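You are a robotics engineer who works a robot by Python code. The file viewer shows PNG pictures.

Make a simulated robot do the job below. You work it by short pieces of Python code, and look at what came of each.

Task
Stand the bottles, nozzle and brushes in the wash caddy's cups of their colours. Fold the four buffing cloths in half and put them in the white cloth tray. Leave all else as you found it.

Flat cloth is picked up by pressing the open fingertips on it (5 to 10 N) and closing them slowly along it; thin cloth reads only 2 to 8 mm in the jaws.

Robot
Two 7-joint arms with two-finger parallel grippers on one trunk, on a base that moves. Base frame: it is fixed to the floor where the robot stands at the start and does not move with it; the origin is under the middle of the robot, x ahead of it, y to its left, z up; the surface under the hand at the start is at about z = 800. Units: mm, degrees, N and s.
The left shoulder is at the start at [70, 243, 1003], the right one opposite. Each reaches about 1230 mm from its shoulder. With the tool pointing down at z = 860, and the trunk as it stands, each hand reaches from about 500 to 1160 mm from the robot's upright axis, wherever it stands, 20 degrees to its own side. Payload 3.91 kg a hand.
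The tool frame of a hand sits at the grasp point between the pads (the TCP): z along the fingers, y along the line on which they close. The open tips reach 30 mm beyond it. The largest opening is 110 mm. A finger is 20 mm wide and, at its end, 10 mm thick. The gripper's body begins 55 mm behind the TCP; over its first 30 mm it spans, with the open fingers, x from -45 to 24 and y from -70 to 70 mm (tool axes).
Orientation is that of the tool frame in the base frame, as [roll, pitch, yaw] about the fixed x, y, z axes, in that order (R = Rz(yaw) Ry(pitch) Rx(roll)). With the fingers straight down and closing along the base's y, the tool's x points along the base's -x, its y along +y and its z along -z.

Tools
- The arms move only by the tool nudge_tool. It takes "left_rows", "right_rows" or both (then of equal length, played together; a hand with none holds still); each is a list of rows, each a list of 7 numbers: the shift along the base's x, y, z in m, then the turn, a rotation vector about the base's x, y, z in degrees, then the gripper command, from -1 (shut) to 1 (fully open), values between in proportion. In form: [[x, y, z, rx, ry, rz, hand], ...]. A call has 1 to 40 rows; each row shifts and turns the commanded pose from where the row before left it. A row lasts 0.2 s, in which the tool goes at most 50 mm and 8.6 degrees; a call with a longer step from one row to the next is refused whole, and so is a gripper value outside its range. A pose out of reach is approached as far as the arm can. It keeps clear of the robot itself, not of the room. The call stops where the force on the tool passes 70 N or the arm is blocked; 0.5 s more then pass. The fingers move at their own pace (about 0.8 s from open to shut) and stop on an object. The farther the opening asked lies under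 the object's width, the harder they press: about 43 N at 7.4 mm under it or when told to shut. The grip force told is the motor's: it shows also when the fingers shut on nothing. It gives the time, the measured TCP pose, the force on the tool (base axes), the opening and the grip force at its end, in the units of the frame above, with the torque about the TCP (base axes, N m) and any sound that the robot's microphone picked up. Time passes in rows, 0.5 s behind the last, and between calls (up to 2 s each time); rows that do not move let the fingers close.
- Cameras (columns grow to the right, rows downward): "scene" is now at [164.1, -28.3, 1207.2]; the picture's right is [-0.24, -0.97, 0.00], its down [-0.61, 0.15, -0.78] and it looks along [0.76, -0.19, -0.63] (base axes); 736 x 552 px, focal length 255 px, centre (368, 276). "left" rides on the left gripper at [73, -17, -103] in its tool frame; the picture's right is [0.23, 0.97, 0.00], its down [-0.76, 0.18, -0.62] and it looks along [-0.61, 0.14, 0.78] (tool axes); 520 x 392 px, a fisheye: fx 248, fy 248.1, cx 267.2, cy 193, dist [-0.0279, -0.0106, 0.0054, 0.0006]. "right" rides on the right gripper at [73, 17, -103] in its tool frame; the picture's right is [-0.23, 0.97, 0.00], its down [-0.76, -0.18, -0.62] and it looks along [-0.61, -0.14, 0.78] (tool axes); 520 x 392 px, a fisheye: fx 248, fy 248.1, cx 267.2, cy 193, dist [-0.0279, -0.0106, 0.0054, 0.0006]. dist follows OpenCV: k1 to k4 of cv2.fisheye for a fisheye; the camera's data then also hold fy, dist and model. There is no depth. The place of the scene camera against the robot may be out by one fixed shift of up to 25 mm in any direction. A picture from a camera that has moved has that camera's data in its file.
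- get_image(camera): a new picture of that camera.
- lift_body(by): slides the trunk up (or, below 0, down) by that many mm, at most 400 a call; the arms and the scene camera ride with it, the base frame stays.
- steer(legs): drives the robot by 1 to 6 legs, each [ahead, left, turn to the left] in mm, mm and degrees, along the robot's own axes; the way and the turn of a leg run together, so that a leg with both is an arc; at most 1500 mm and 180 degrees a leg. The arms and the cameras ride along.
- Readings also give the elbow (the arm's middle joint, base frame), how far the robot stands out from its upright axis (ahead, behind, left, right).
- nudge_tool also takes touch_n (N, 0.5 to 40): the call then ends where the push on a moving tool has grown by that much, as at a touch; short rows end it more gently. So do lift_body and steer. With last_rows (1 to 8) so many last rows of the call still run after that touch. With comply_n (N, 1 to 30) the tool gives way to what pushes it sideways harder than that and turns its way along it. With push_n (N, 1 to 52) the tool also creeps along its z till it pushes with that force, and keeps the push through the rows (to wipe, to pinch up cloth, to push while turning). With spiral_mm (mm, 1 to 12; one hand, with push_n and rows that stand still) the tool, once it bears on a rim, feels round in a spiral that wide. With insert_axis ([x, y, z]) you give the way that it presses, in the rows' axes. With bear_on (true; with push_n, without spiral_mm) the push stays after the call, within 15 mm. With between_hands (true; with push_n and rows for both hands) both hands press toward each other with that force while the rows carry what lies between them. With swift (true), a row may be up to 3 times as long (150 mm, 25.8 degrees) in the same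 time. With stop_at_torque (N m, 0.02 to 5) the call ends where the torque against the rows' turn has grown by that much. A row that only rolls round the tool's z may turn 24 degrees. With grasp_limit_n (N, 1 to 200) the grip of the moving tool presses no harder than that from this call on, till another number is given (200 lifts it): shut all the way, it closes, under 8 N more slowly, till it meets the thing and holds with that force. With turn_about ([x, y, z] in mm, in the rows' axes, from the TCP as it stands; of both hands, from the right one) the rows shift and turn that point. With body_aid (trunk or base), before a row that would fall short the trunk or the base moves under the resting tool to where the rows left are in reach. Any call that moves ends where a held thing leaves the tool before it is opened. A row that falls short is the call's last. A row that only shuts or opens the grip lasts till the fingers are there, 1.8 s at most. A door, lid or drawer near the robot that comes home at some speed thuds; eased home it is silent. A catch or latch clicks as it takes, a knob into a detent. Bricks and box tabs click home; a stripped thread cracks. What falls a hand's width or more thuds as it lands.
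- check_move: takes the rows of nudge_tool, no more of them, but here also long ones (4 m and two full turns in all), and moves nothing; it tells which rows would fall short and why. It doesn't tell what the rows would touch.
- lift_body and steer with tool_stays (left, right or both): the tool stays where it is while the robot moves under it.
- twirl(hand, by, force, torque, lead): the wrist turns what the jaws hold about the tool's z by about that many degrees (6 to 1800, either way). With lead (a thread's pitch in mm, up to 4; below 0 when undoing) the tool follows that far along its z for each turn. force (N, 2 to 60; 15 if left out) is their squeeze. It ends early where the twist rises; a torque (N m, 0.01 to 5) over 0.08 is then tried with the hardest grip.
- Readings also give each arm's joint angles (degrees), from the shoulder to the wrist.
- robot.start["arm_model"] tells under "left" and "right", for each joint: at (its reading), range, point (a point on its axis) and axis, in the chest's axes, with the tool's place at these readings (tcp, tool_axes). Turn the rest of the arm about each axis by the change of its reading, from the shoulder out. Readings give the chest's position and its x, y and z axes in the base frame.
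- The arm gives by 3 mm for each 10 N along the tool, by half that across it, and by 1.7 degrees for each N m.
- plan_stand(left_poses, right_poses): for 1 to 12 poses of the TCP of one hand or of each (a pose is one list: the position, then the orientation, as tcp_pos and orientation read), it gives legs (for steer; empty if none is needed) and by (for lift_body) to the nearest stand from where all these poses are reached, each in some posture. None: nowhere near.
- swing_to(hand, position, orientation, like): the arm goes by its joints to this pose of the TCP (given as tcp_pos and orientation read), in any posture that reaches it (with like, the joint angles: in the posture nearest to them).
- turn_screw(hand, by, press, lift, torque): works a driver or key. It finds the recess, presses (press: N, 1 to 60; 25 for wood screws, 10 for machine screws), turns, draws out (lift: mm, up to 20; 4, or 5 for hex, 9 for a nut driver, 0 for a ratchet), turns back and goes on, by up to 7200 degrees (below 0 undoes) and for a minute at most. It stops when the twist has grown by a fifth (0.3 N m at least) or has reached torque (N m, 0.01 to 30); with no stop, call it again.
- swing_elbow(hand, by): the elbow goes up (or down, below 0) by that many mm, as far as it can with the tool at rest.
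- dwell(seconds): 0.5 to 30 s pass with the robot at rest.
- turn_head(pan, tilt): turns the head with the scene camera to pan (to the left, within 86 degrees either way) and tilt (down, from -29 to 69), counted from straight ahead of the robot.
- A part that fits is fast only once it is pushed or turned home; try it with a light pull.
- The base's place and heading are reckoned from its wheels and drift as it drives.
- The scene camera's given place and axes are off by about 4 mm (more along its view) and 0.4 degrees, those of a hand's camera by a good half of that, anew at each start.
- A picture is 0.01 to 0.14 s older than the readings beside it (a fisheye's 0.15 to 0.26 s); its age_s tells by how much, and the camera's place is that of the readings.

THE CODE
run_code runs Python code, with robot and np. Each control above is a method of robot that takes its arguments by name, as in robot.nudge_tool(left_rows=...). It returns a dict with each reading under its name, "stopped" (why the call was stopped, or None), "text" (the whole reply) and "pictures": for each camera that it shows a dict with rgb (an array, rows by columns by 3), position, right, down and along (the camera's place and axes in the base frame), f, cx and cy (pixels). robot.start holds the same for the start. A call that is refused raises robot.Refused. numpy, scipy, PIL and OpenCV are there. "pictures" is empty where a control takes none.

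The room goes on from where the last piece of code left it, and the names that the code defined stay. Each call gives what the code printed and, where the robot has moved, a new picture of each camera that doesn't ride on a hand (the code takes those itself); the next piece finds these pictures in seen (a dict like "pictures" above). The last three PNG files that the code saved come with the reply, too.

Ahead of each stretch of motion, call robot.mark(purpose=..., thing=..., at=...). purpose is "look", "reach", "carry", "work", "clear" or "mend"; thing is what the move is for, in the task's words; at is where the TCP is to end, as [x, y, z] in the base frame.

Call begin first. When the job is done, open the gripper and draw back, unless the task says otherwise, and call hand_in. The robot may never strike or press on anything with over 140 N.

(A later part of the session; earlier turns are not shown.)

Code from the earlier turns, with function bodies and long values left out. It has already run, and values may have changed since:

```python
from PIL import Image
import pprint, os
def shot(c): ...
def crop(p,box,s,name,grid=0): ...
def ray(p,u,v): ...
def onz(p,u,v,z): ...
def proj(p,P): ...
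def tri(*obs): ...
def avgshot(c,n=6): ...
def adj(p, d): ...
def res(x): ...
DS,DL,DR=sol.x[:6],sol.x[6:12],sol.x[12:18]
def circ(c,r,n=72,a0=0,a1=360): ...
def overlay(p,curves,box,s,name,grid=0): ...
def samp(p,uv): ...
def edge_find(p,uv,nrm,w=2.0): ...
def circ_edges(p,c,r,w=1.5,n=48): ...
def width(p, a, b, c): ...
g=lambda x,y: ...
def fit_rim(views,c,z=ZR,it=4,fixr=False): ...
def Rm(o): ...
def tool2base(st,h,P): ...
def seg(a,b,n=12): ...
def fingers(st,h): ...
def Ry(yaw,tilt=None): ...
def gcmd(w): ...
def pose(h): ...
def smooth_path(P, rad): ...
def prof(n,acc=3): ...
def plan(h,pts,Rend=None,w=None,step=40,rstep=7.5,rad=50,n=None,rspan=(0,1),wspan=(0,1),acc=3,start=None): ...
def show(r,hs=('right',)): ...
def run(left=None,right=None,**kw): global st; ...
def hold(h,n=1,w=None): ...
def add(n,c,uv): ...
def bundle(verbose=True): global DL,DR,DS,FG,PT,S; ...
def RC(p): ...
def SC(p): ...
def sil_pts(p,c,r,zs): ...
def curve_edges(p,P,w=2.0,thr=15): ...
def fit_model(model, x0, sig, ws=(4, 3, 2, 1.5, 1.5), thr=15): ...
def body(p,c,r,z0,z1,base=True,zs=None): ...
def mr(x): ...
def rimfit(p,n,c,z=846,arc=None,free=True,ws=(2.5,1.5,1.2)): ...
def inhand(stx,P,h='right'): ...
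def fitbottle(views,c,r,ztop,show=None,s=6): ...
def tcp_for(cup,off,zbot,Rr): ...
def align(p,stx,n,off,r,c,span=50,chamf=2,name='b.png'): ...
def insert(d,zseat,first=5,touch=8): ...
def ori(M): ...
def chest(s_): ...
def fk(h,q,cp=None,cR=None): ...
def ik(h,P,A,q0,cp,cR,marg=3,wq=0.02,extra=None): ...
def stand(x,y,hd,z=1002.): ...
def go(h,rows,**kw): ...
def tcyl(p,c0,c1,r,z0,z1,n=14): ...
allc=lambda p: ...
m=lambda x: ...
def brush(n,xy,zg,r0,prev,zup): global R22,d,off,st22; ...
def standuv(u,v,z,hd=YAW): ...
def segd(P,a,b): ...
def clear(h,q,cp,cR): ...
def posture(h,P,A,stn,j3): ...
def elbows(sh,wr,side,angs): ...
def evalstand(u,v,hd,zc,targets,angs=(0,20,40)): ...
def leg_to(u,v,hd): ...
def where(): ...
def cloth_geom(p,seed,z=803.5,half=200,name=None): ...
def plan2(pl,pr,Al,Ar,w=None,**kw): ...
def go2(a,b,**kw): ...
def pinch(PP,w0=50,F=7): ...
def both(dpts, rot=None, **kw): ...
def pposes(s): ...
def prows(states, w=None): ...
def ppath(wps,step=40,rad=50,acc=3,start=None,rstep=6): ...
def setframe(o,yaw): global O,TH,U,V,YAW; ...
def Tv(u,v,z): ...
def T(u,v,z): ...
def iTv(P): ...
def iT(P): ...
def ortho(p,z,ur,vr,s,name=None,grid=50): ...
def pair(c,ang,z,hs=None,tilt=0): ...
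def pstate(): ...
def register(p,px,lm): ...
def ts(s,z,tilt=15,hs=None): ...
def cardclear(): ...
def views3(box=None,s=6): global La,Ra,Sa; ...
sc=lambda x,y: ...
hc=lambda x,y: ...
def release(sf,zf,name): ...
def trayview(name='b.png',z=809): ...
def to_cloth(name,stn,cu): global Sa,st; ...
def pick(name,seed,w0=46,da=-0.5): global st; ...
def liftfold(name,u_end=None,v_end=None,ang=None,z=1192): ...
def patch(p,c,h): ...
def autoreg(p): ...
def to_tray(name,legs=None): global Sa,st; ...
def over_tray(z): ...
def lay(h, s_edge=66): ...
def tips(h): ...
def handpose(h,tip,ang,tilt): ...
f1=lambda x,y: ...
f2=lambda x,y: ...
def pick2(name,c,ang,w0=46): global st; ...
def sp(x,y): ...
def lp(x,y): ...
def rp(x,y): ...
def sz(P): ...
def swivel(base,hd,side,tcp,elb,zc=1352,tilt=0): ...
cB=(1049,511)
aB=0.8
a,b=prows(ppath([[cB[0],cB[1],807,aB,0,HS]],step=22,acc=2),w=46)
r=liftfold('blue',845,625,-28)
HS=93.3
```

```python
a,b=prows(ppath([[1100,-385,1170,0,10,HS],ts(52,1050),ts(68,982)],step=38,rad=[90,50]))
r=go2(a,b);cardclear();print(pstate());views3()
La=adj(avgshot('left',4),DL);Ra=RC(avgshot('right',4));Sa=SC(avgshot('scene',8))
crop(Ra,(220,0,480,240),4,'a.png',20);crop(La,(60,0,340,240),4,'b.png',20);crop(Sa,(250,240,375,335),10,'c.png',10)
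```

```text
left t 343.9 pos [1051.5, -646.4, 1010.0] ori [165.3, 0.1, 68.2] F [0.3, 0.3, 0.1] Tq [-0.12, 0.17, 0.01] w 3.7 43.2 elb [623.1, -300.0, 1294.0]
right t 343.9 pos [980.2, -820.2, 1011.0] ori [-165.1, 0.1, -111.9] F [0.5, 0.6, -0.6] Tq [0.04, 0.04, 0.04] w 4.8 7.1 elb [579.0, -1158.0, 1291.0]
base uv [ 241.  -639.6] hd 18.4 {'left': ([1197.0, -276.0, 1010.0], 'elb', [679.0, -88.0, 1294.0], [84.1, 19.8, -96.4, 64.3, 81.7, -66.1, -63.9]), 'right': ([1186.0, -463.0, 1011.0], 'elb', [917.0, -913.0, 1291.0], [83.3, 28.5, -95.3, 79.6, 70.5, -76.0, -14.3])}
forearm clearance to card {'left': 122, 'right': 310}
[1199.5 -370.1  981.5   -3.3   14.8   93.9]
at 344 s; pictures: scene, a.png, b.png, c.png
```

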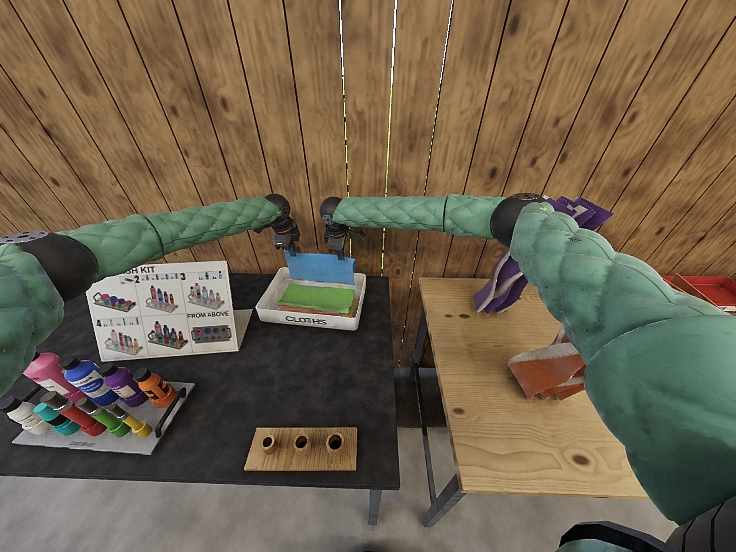

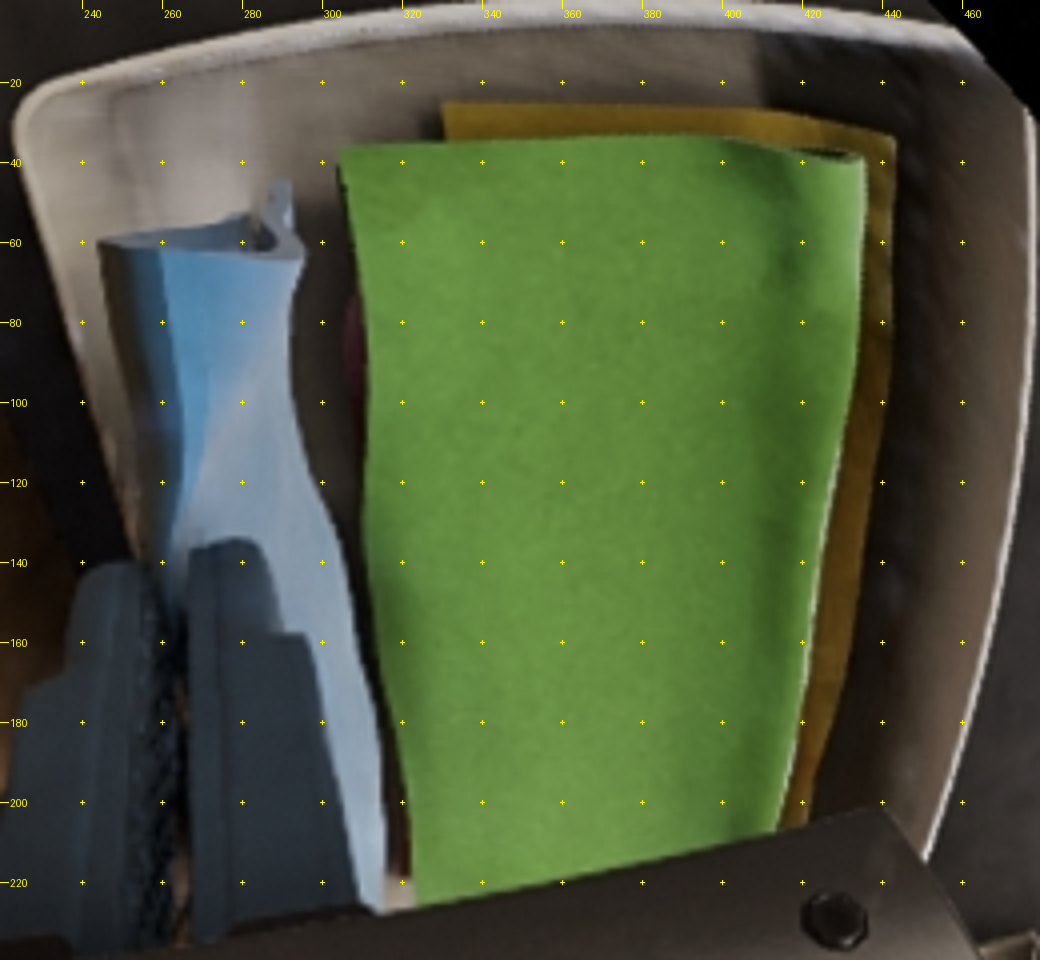

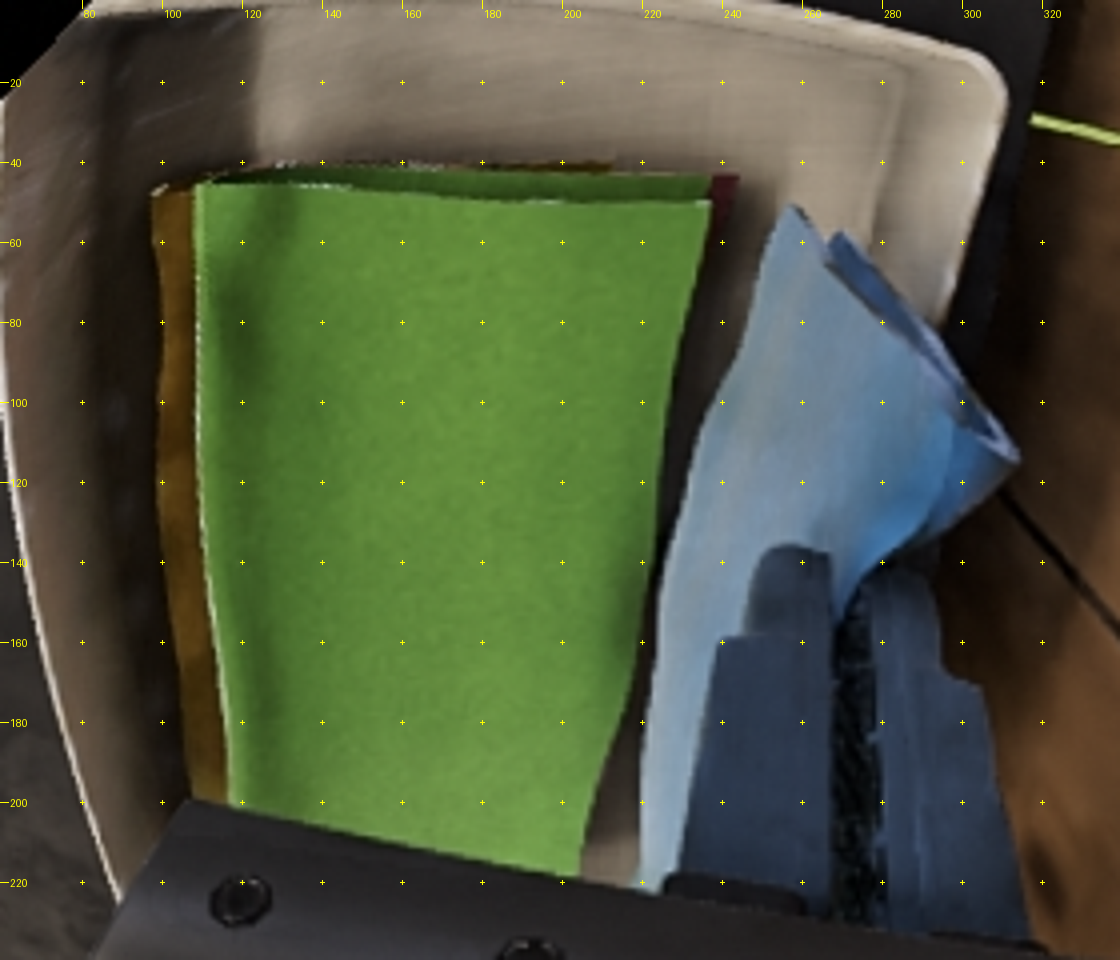

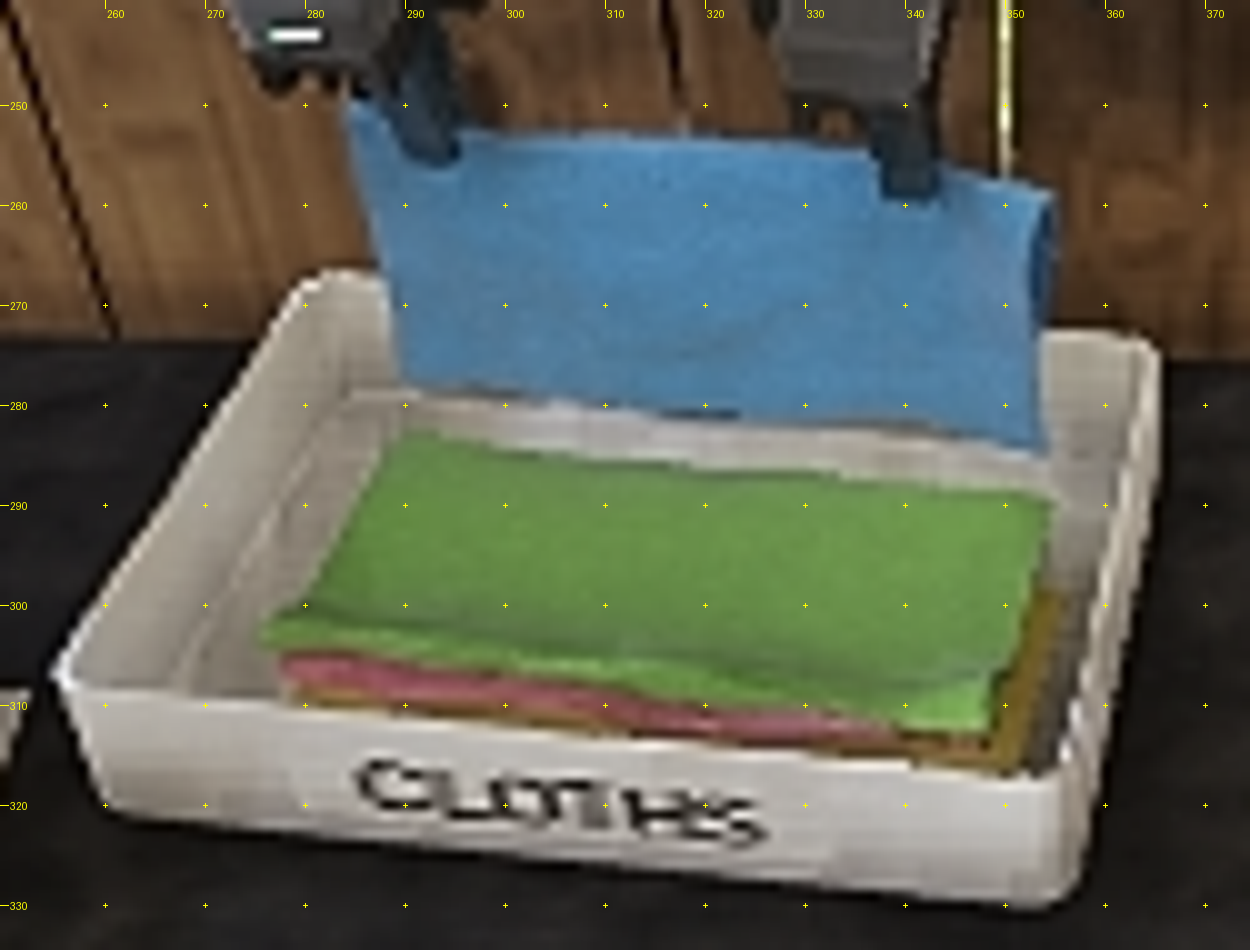

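```python
for nm,c,p,s in (('gFR',Ra,(304.5,36),(355,289.3)),('gNR',Ra,(435.5,39),(348,312.3)),('gFL',La,(237,49.5),(289,282.5)),('gNL',La,(108.5,45),(275.7,303)),('bL',La,(258,51),(289.5,278)),('bR',Ra,(291.5,45),(354,284.8))):
    o=tri((c,*p),(Sa,*s));print(nm,o[1], sz(o[0]))
trayview(z=838)
```

```text
gFR [0.2, 0.2] [  51. -145.  841.]
gNR [0.8, 0.8] [ -83. -141.  849.]
gFL [1.6, 1.6] [ 61. 136. 837.]
gNL [2.9, 2.9] [-74. 137. 850.]
bL [1.0, 1.0] [ 81. 140. 845.]
bR [0.6, 0.6] [  64. -139.  854.]
at 344 s; pictures: b.png
```

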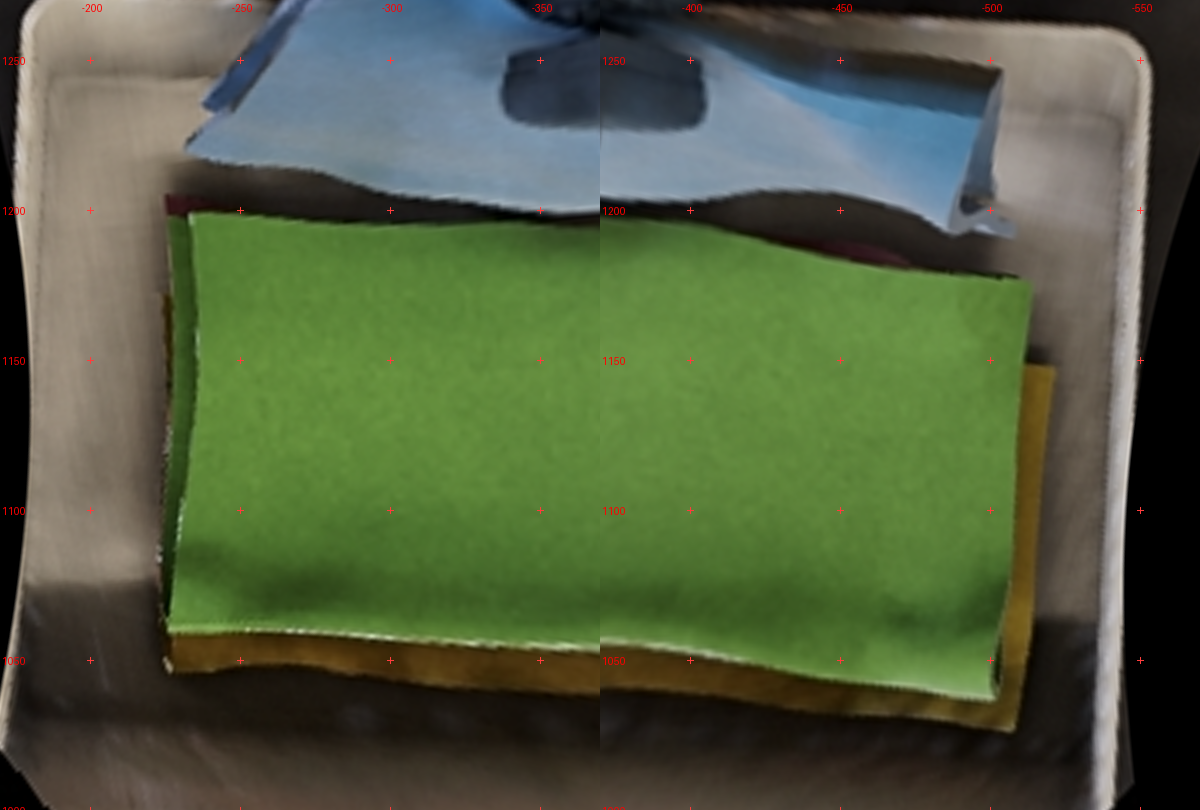

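```python
robot.mark(purpose='carry',thing='blue buffing cloth',at=T(1058,-363,892).tolist())
a,b=prows(ppath([ts(52,983),ts(50,969),ts(42,953),ts(21,939),ts(-30,903),ts(-66,863,13)],step=13,rad=[6,8,12,25,40],acc=2))
r=go2(a,b);cardclear();print(pstate());views3();trayview(z=846)
```

```text
left t 348.7 pos [927.3, -597.5, 892.4] ori [166.5, 0.0, 67.6] F [0.5, 0.4, -0.3] Tq [-0.07, 0.1, 0.04] w 3.7 42.7 elb [581.0, -207.0, 1248.0]
right t 348.7 pos [858.7, -770.0, 892.1] ori [-167.0, -0.4, -112.2] F [0.2, 0.3, -0.5] Tq [-0.01, -0.01, 0.03] w 4.8 7.9 elb [564.0, -1166.0, 1231.0]
base uv [ 241.  -639.6] hd 18.4 {'left': ([1064.0, -270.0, 892.0], 'elb', [609.0, -13.0, 1248.0], [78.6, 30.1, -101.5, 83.2, 72.6, -60.6, -52.3]), 'right': ([1055.0, -456.0, 892.0], 'elb', [905.0, -926.0, 1231.0], [76.4, 29.4, -99.7, 91.5, 63.1, -73.9, 0.0])}
forearm clearance to card {'left': 69, 'right': 262}
[1066.4 -363.3  863.    -2.8   13.2   92.9]
at 349 s; pictures: scene, a.png, c.png, b.png
```

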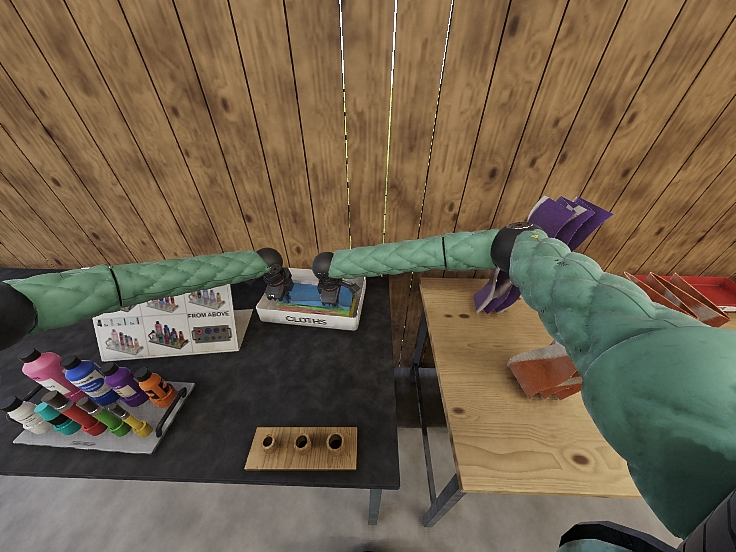

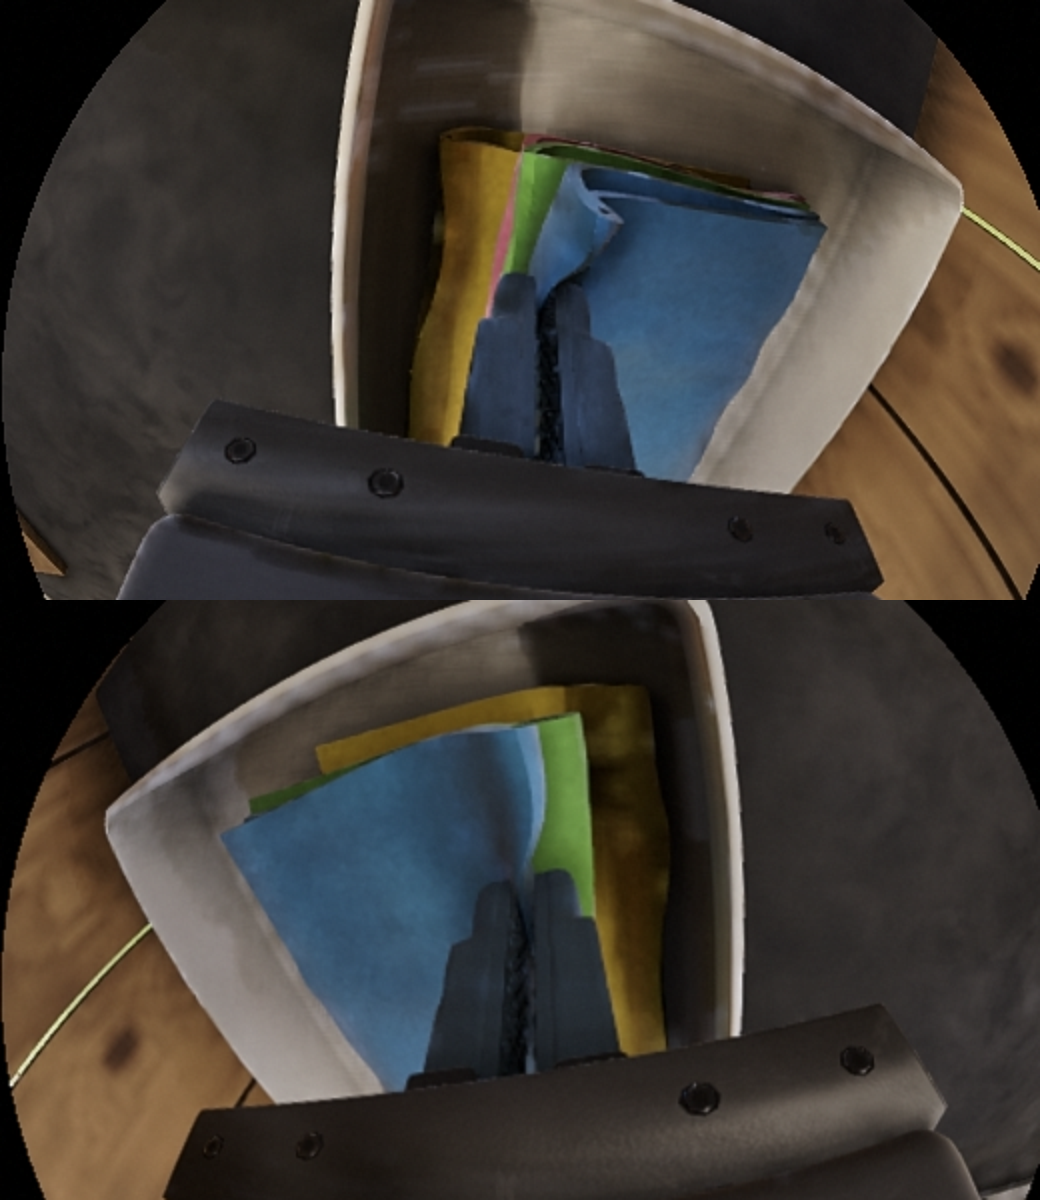

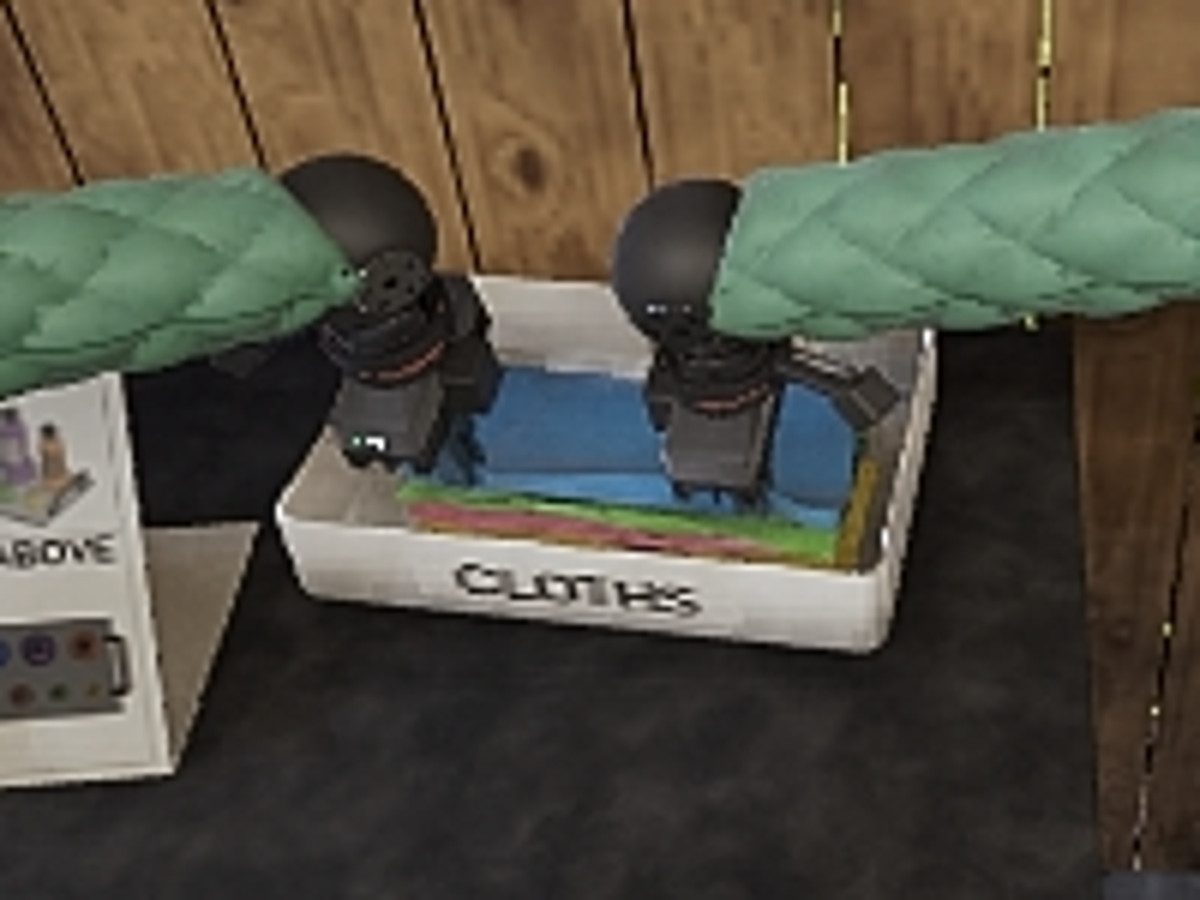

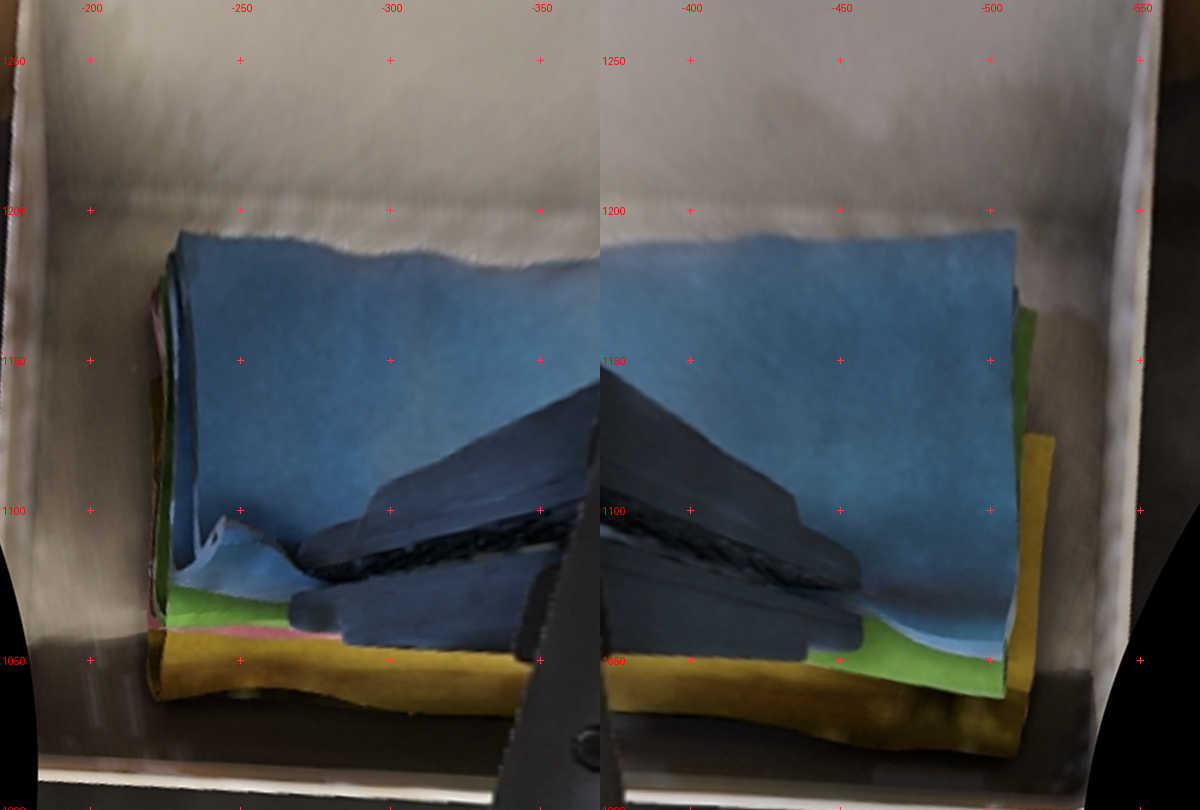

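```python
robot.mark(purpose='clear',thing='blue buffing cloth',at=T(1054,-363,898).tolist())
a,b=prows(ppath([ts(-71,868,13)],step=6,rad=10,acc=1),w=40)
a=hold('left',2,40)+a;b=hold('right',2,40)+b
r=go2(a,b);print(pstate());views3();trayview(z=848)
```

```text
left t 350.4 pos [923.8, -595.5, 897.7] ori [167.1, 0.2, 67.6] F [0.6, 0.7, -0.3] Tq [-0.06, 0.05, -0.03] w 40.0 0.0 elb [580.0, -204.0, 1251.0]
right t 350.4 pos [853.4, -768.6, 897.6] ori [-167.1, 0.1, -112.3] F [0.6, 0.1, -0.2] Tq [-0.04, 0.08, 0.0] w 40.0 0.1 elb [562.0, -1170.0, 1232.0]
base uv [ 241.  -639.6] hd 18.4 {'left': ([1060.0, -269.0, 898.0], 'elb', [607.0, -11.0, 1251.0], [78.8, 30.5, -101.3, 83.8, 73.2, -61.3, -52.4]), 'right': ([1050.0, -456.0, 898.0], 'elb', [905.0, -930.0, 1232.0], [76.5, 29.8, -99.4, 92.6, 63.2, -74.0, 0.5])}
[1061.5 -363.   868.4   -3.2   12.9   93.4]
at 350 s; pictures: scene, a.png, c.png, b.png
```

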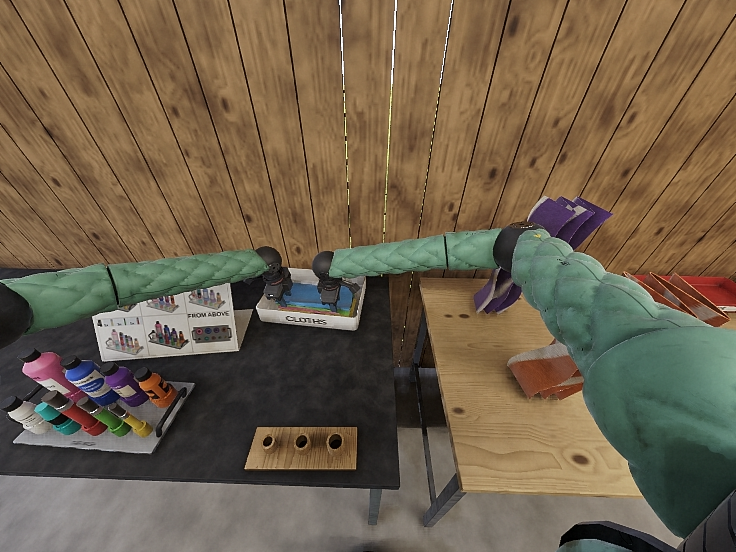

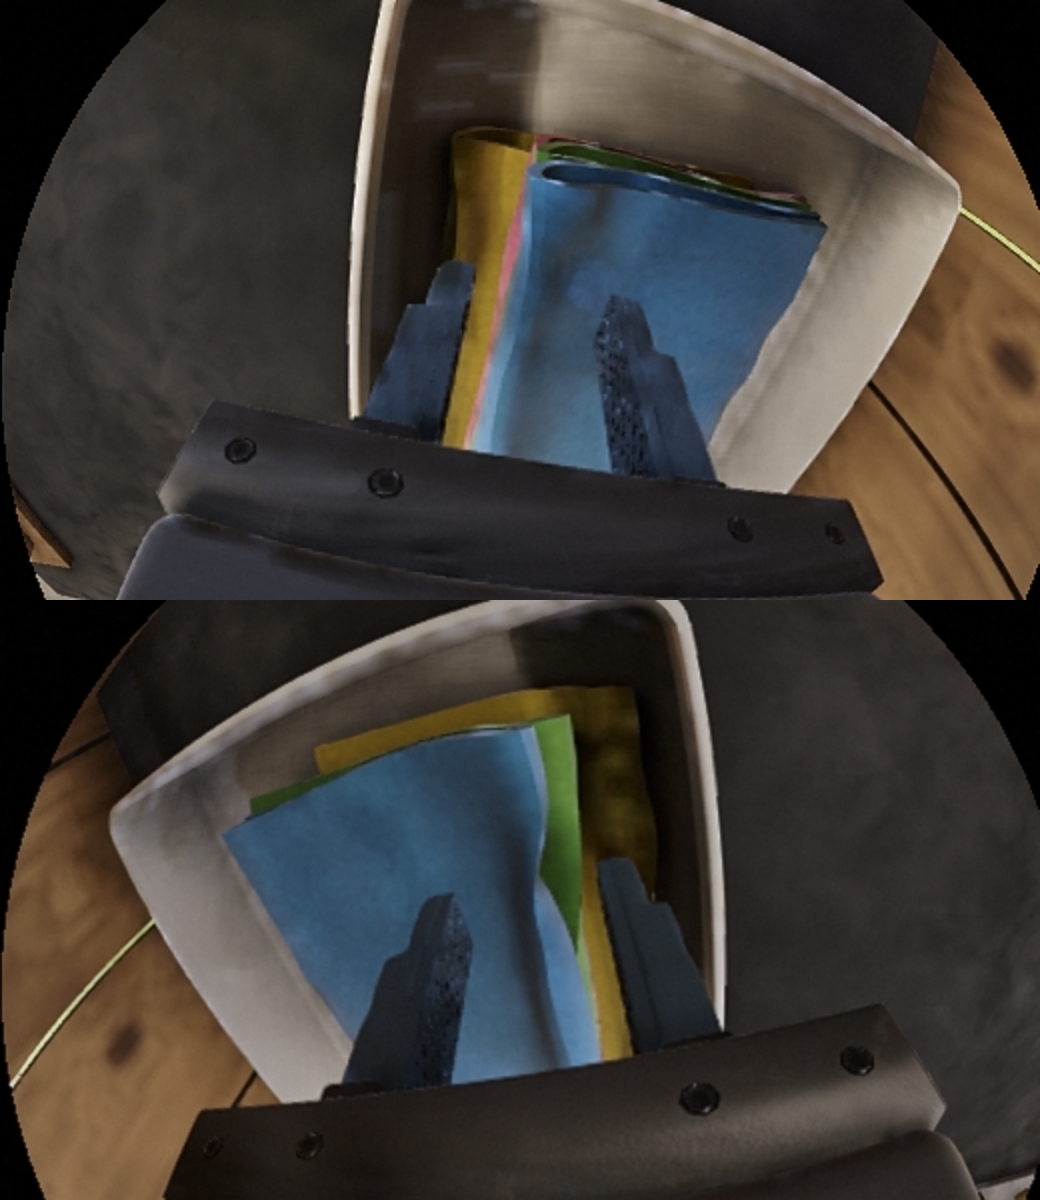

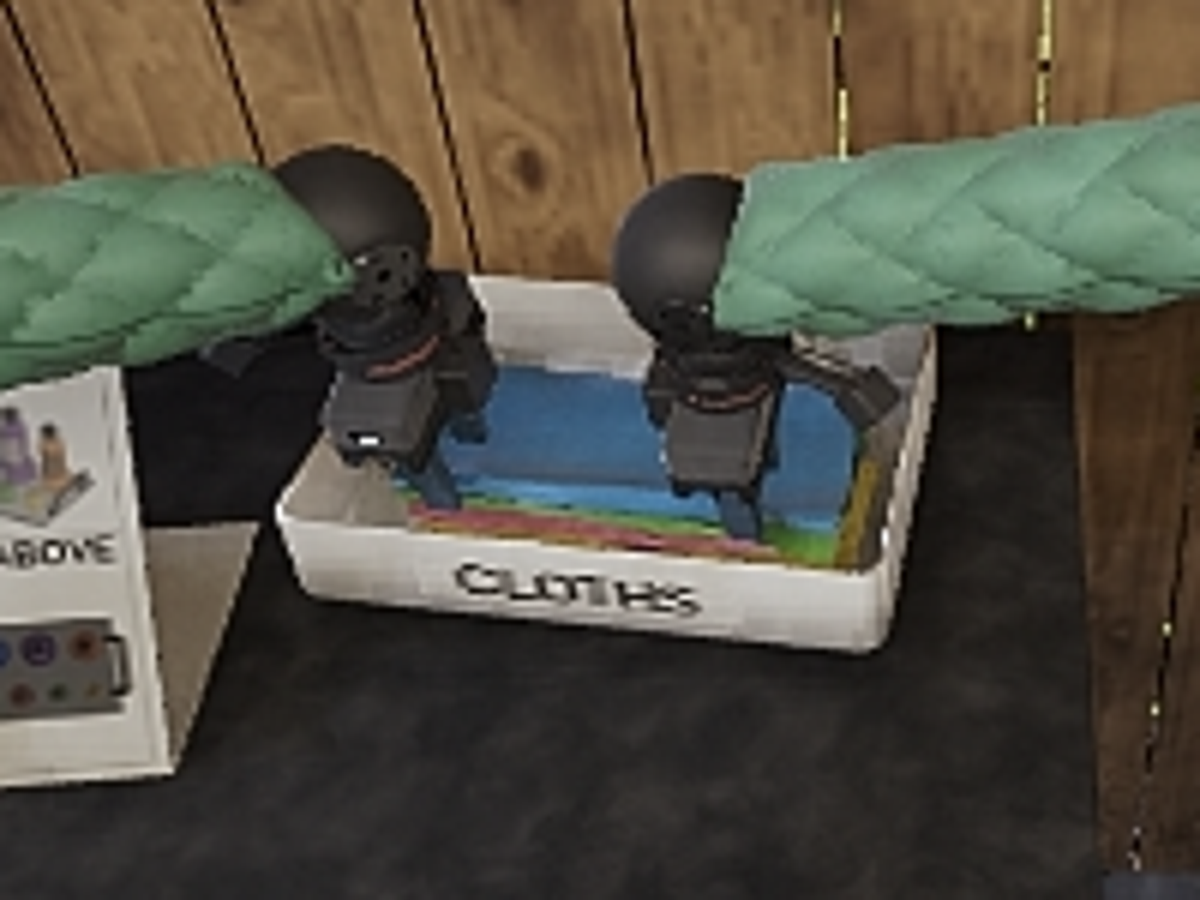

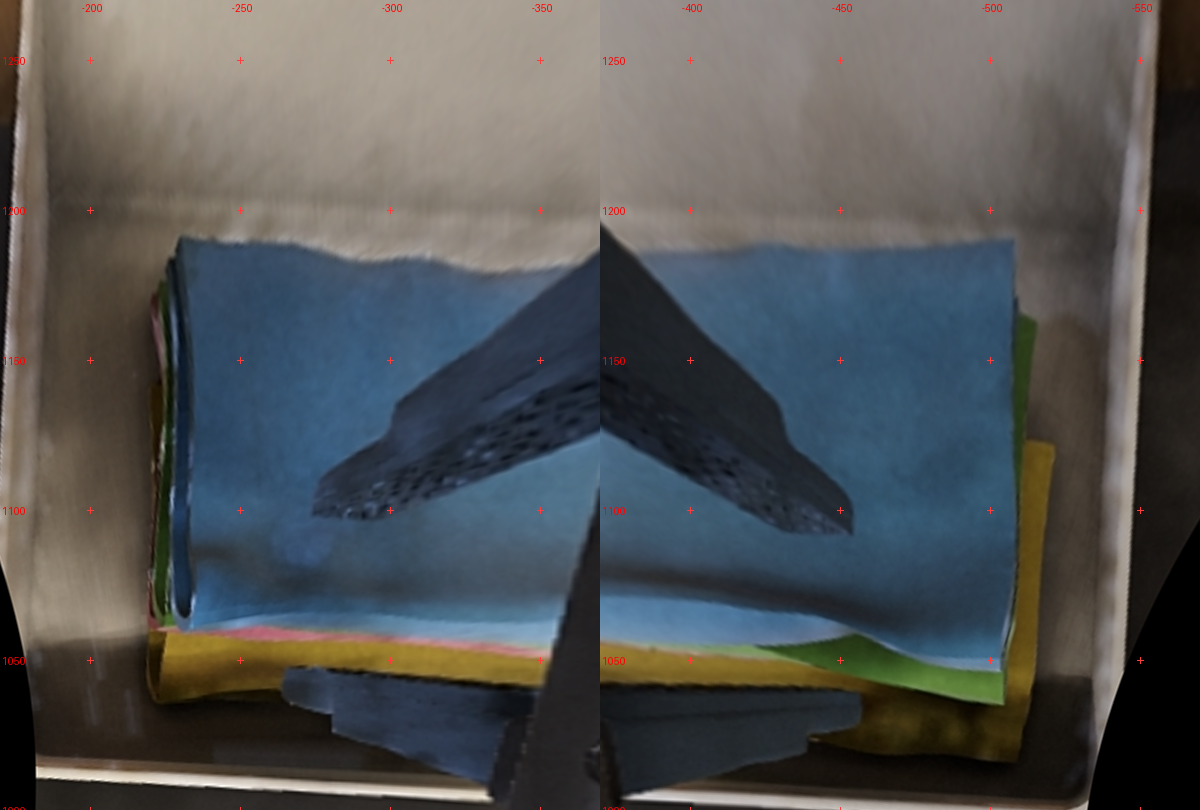

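```python
La=adj(avgshot('left',4),DL);Ra=RC(avgshot('right',4));Sa=SC(avgshot('scene',10))
crop(Ra,(200,30,360,280),4.5,'a.png',10);crop(Sa,(265,275,365,330),13,'c.png',5)
print(iT(Ra['position']),iT(La['position']),iT(Sa['position']))
for z in (845,855,865,875): print(z,iT(onz(Ra,274,195,z)),proj(Sa,[onz(Ra,274,195,z)]),iT(onz(Ra,296,195,z)),proj(Sa,[onz(Ra,296,195,z)]))
```

```text
[1007.7 -521.5  989. ] [1023.1 -193.3  993. ] [ 408.9 -613.1 1531.1]
845 [1071.1 -403.2  845. ] [[322.3 305.6]] [1053.5 -401.3  845. ] [[320.8 309. ]]
855 [1066.7 -411.4  855. ] [[324.  304.7]] [1050.3 -409.7  855. ] [[322.6 307.9]]
865 [1062.3 -419.6  865. ] [[325.7 303.7]] [1047.1 -418.   865. ] [[324.4 306.7]]
875 [1057.9 -427.8  875. ] [[327.4 302.8]] [1044.  -426.4  875. ] [[326.3 305.5]]
at 350 s; pictures: a.png, c.png
```

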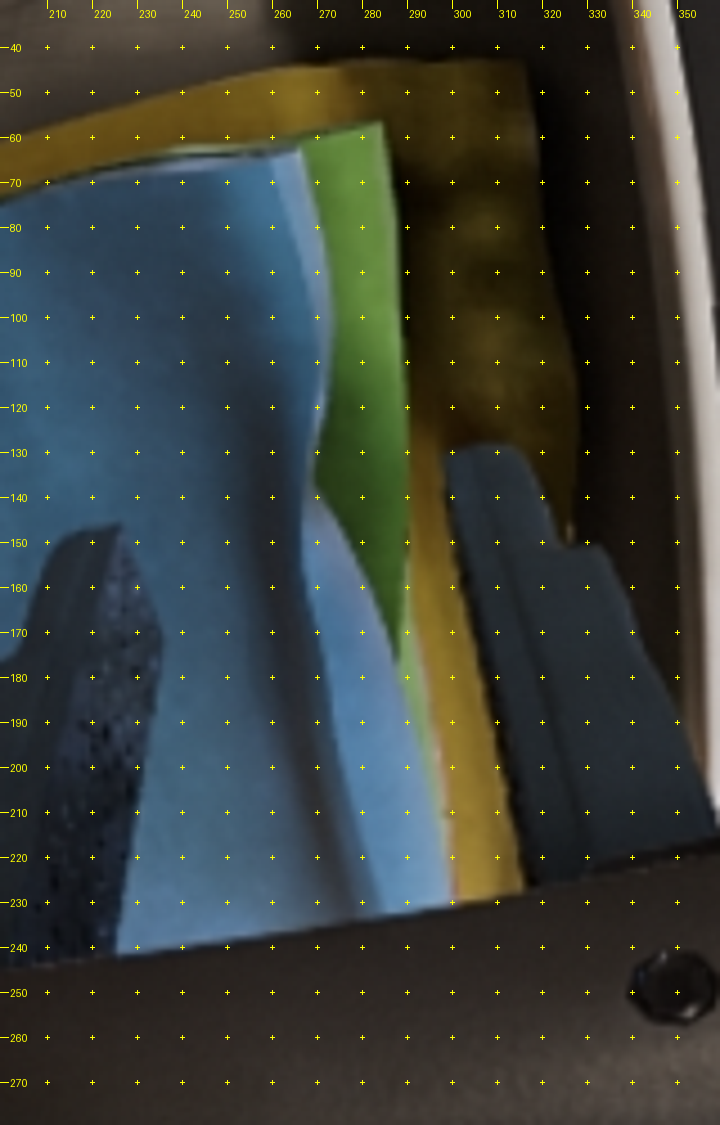

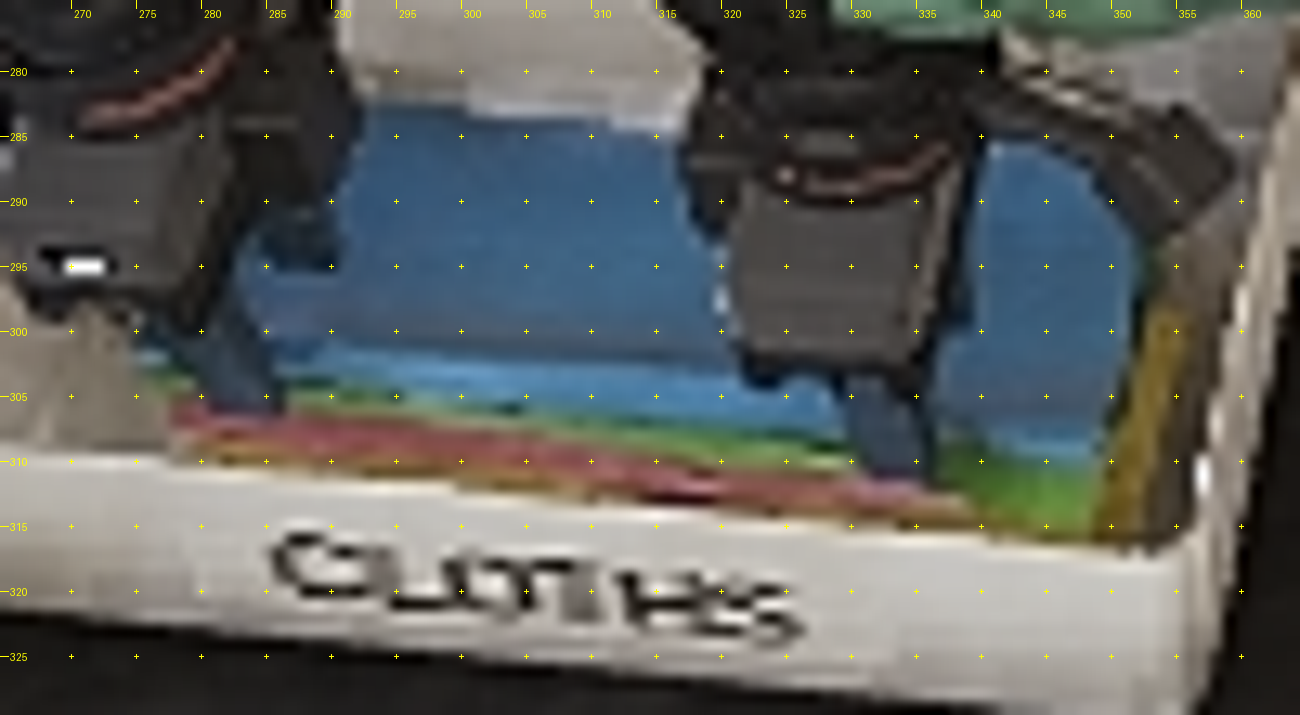

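```python
robot.mark(purpose='clear',thing='white cloth tray',at=T(960,-400,1190).tolist())
S=ppath([ts(-71,1010,8),[1030,-375,1130,2,0,100],[960,-400,1160,8,0,105]],step=42,rad=[60,60])
w=[40 if s[2]<900 else min(110,40+(s[2]-900)*.6) for s in S]
a,b=prows(S,w=w);r=go2(a,b);cardclear();print(pstate())
La=adj(avgshot('left',4),DL);Ra=RC(avgshot('right',4));Sa=SC(avgshot('scene',10))
crop(Sa,(250,255,375,340),10,'c.png');crop(Sa,(0,335,210,465),6,'b.png')
crop(La,(0,0,520,300),2,'a.png');crop(Ra,(0,0,520,300),2,'d.png')
im=Image.new('RGB',(1040,1200));im.paste(Image.open('a.png'),(0,0));im.paste(Image.open('d.png'),(0,600));os.remove('d.png');im.save('a.png')
```

```text
left t 353.8 pos [806.4, -583.9, 1189.8] ori [-179.9, -0.3, 79.5] F [0.5, 0.7, -0.3] Tq [-0.08, 0.07, 0.01] w 109.9 0.0 elb [554.0, -144.0, 1401.0]
right t 353.8 pos [765.7, -789.8, 1189.9] ori [-179.7, 0.3, -101.1] F [0.5, 0.0, -0.4] Tq [0.0, 0.06, 0.01] w 109.9 0.0 elb [533.0, -1241.0, 1366.0]
base uv [ 241.  -639.6] hd 18.4 {'left': ([945.0, -297.0, 1190.0], 'elb', [563.0, 37.0, 1401.0], [96.8, 37.9, -94.7, 103.1, 94.4, -88.3, -34.5]), 'right': ([974.0, -504.0, 1190.0], 'elb', [900.0, -1007.0, 1366.0], [91.7, 38.7, -88.1, 108.2, 91.5, -91.9, -10.4])}
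forearm clearance to card {'left': 307, 'right': 434}
[ 959.4 -400.3 1159.9    7.9    0.1  104.9]
at 354 s; pictures: scene, c.png, b.png, a.png
```

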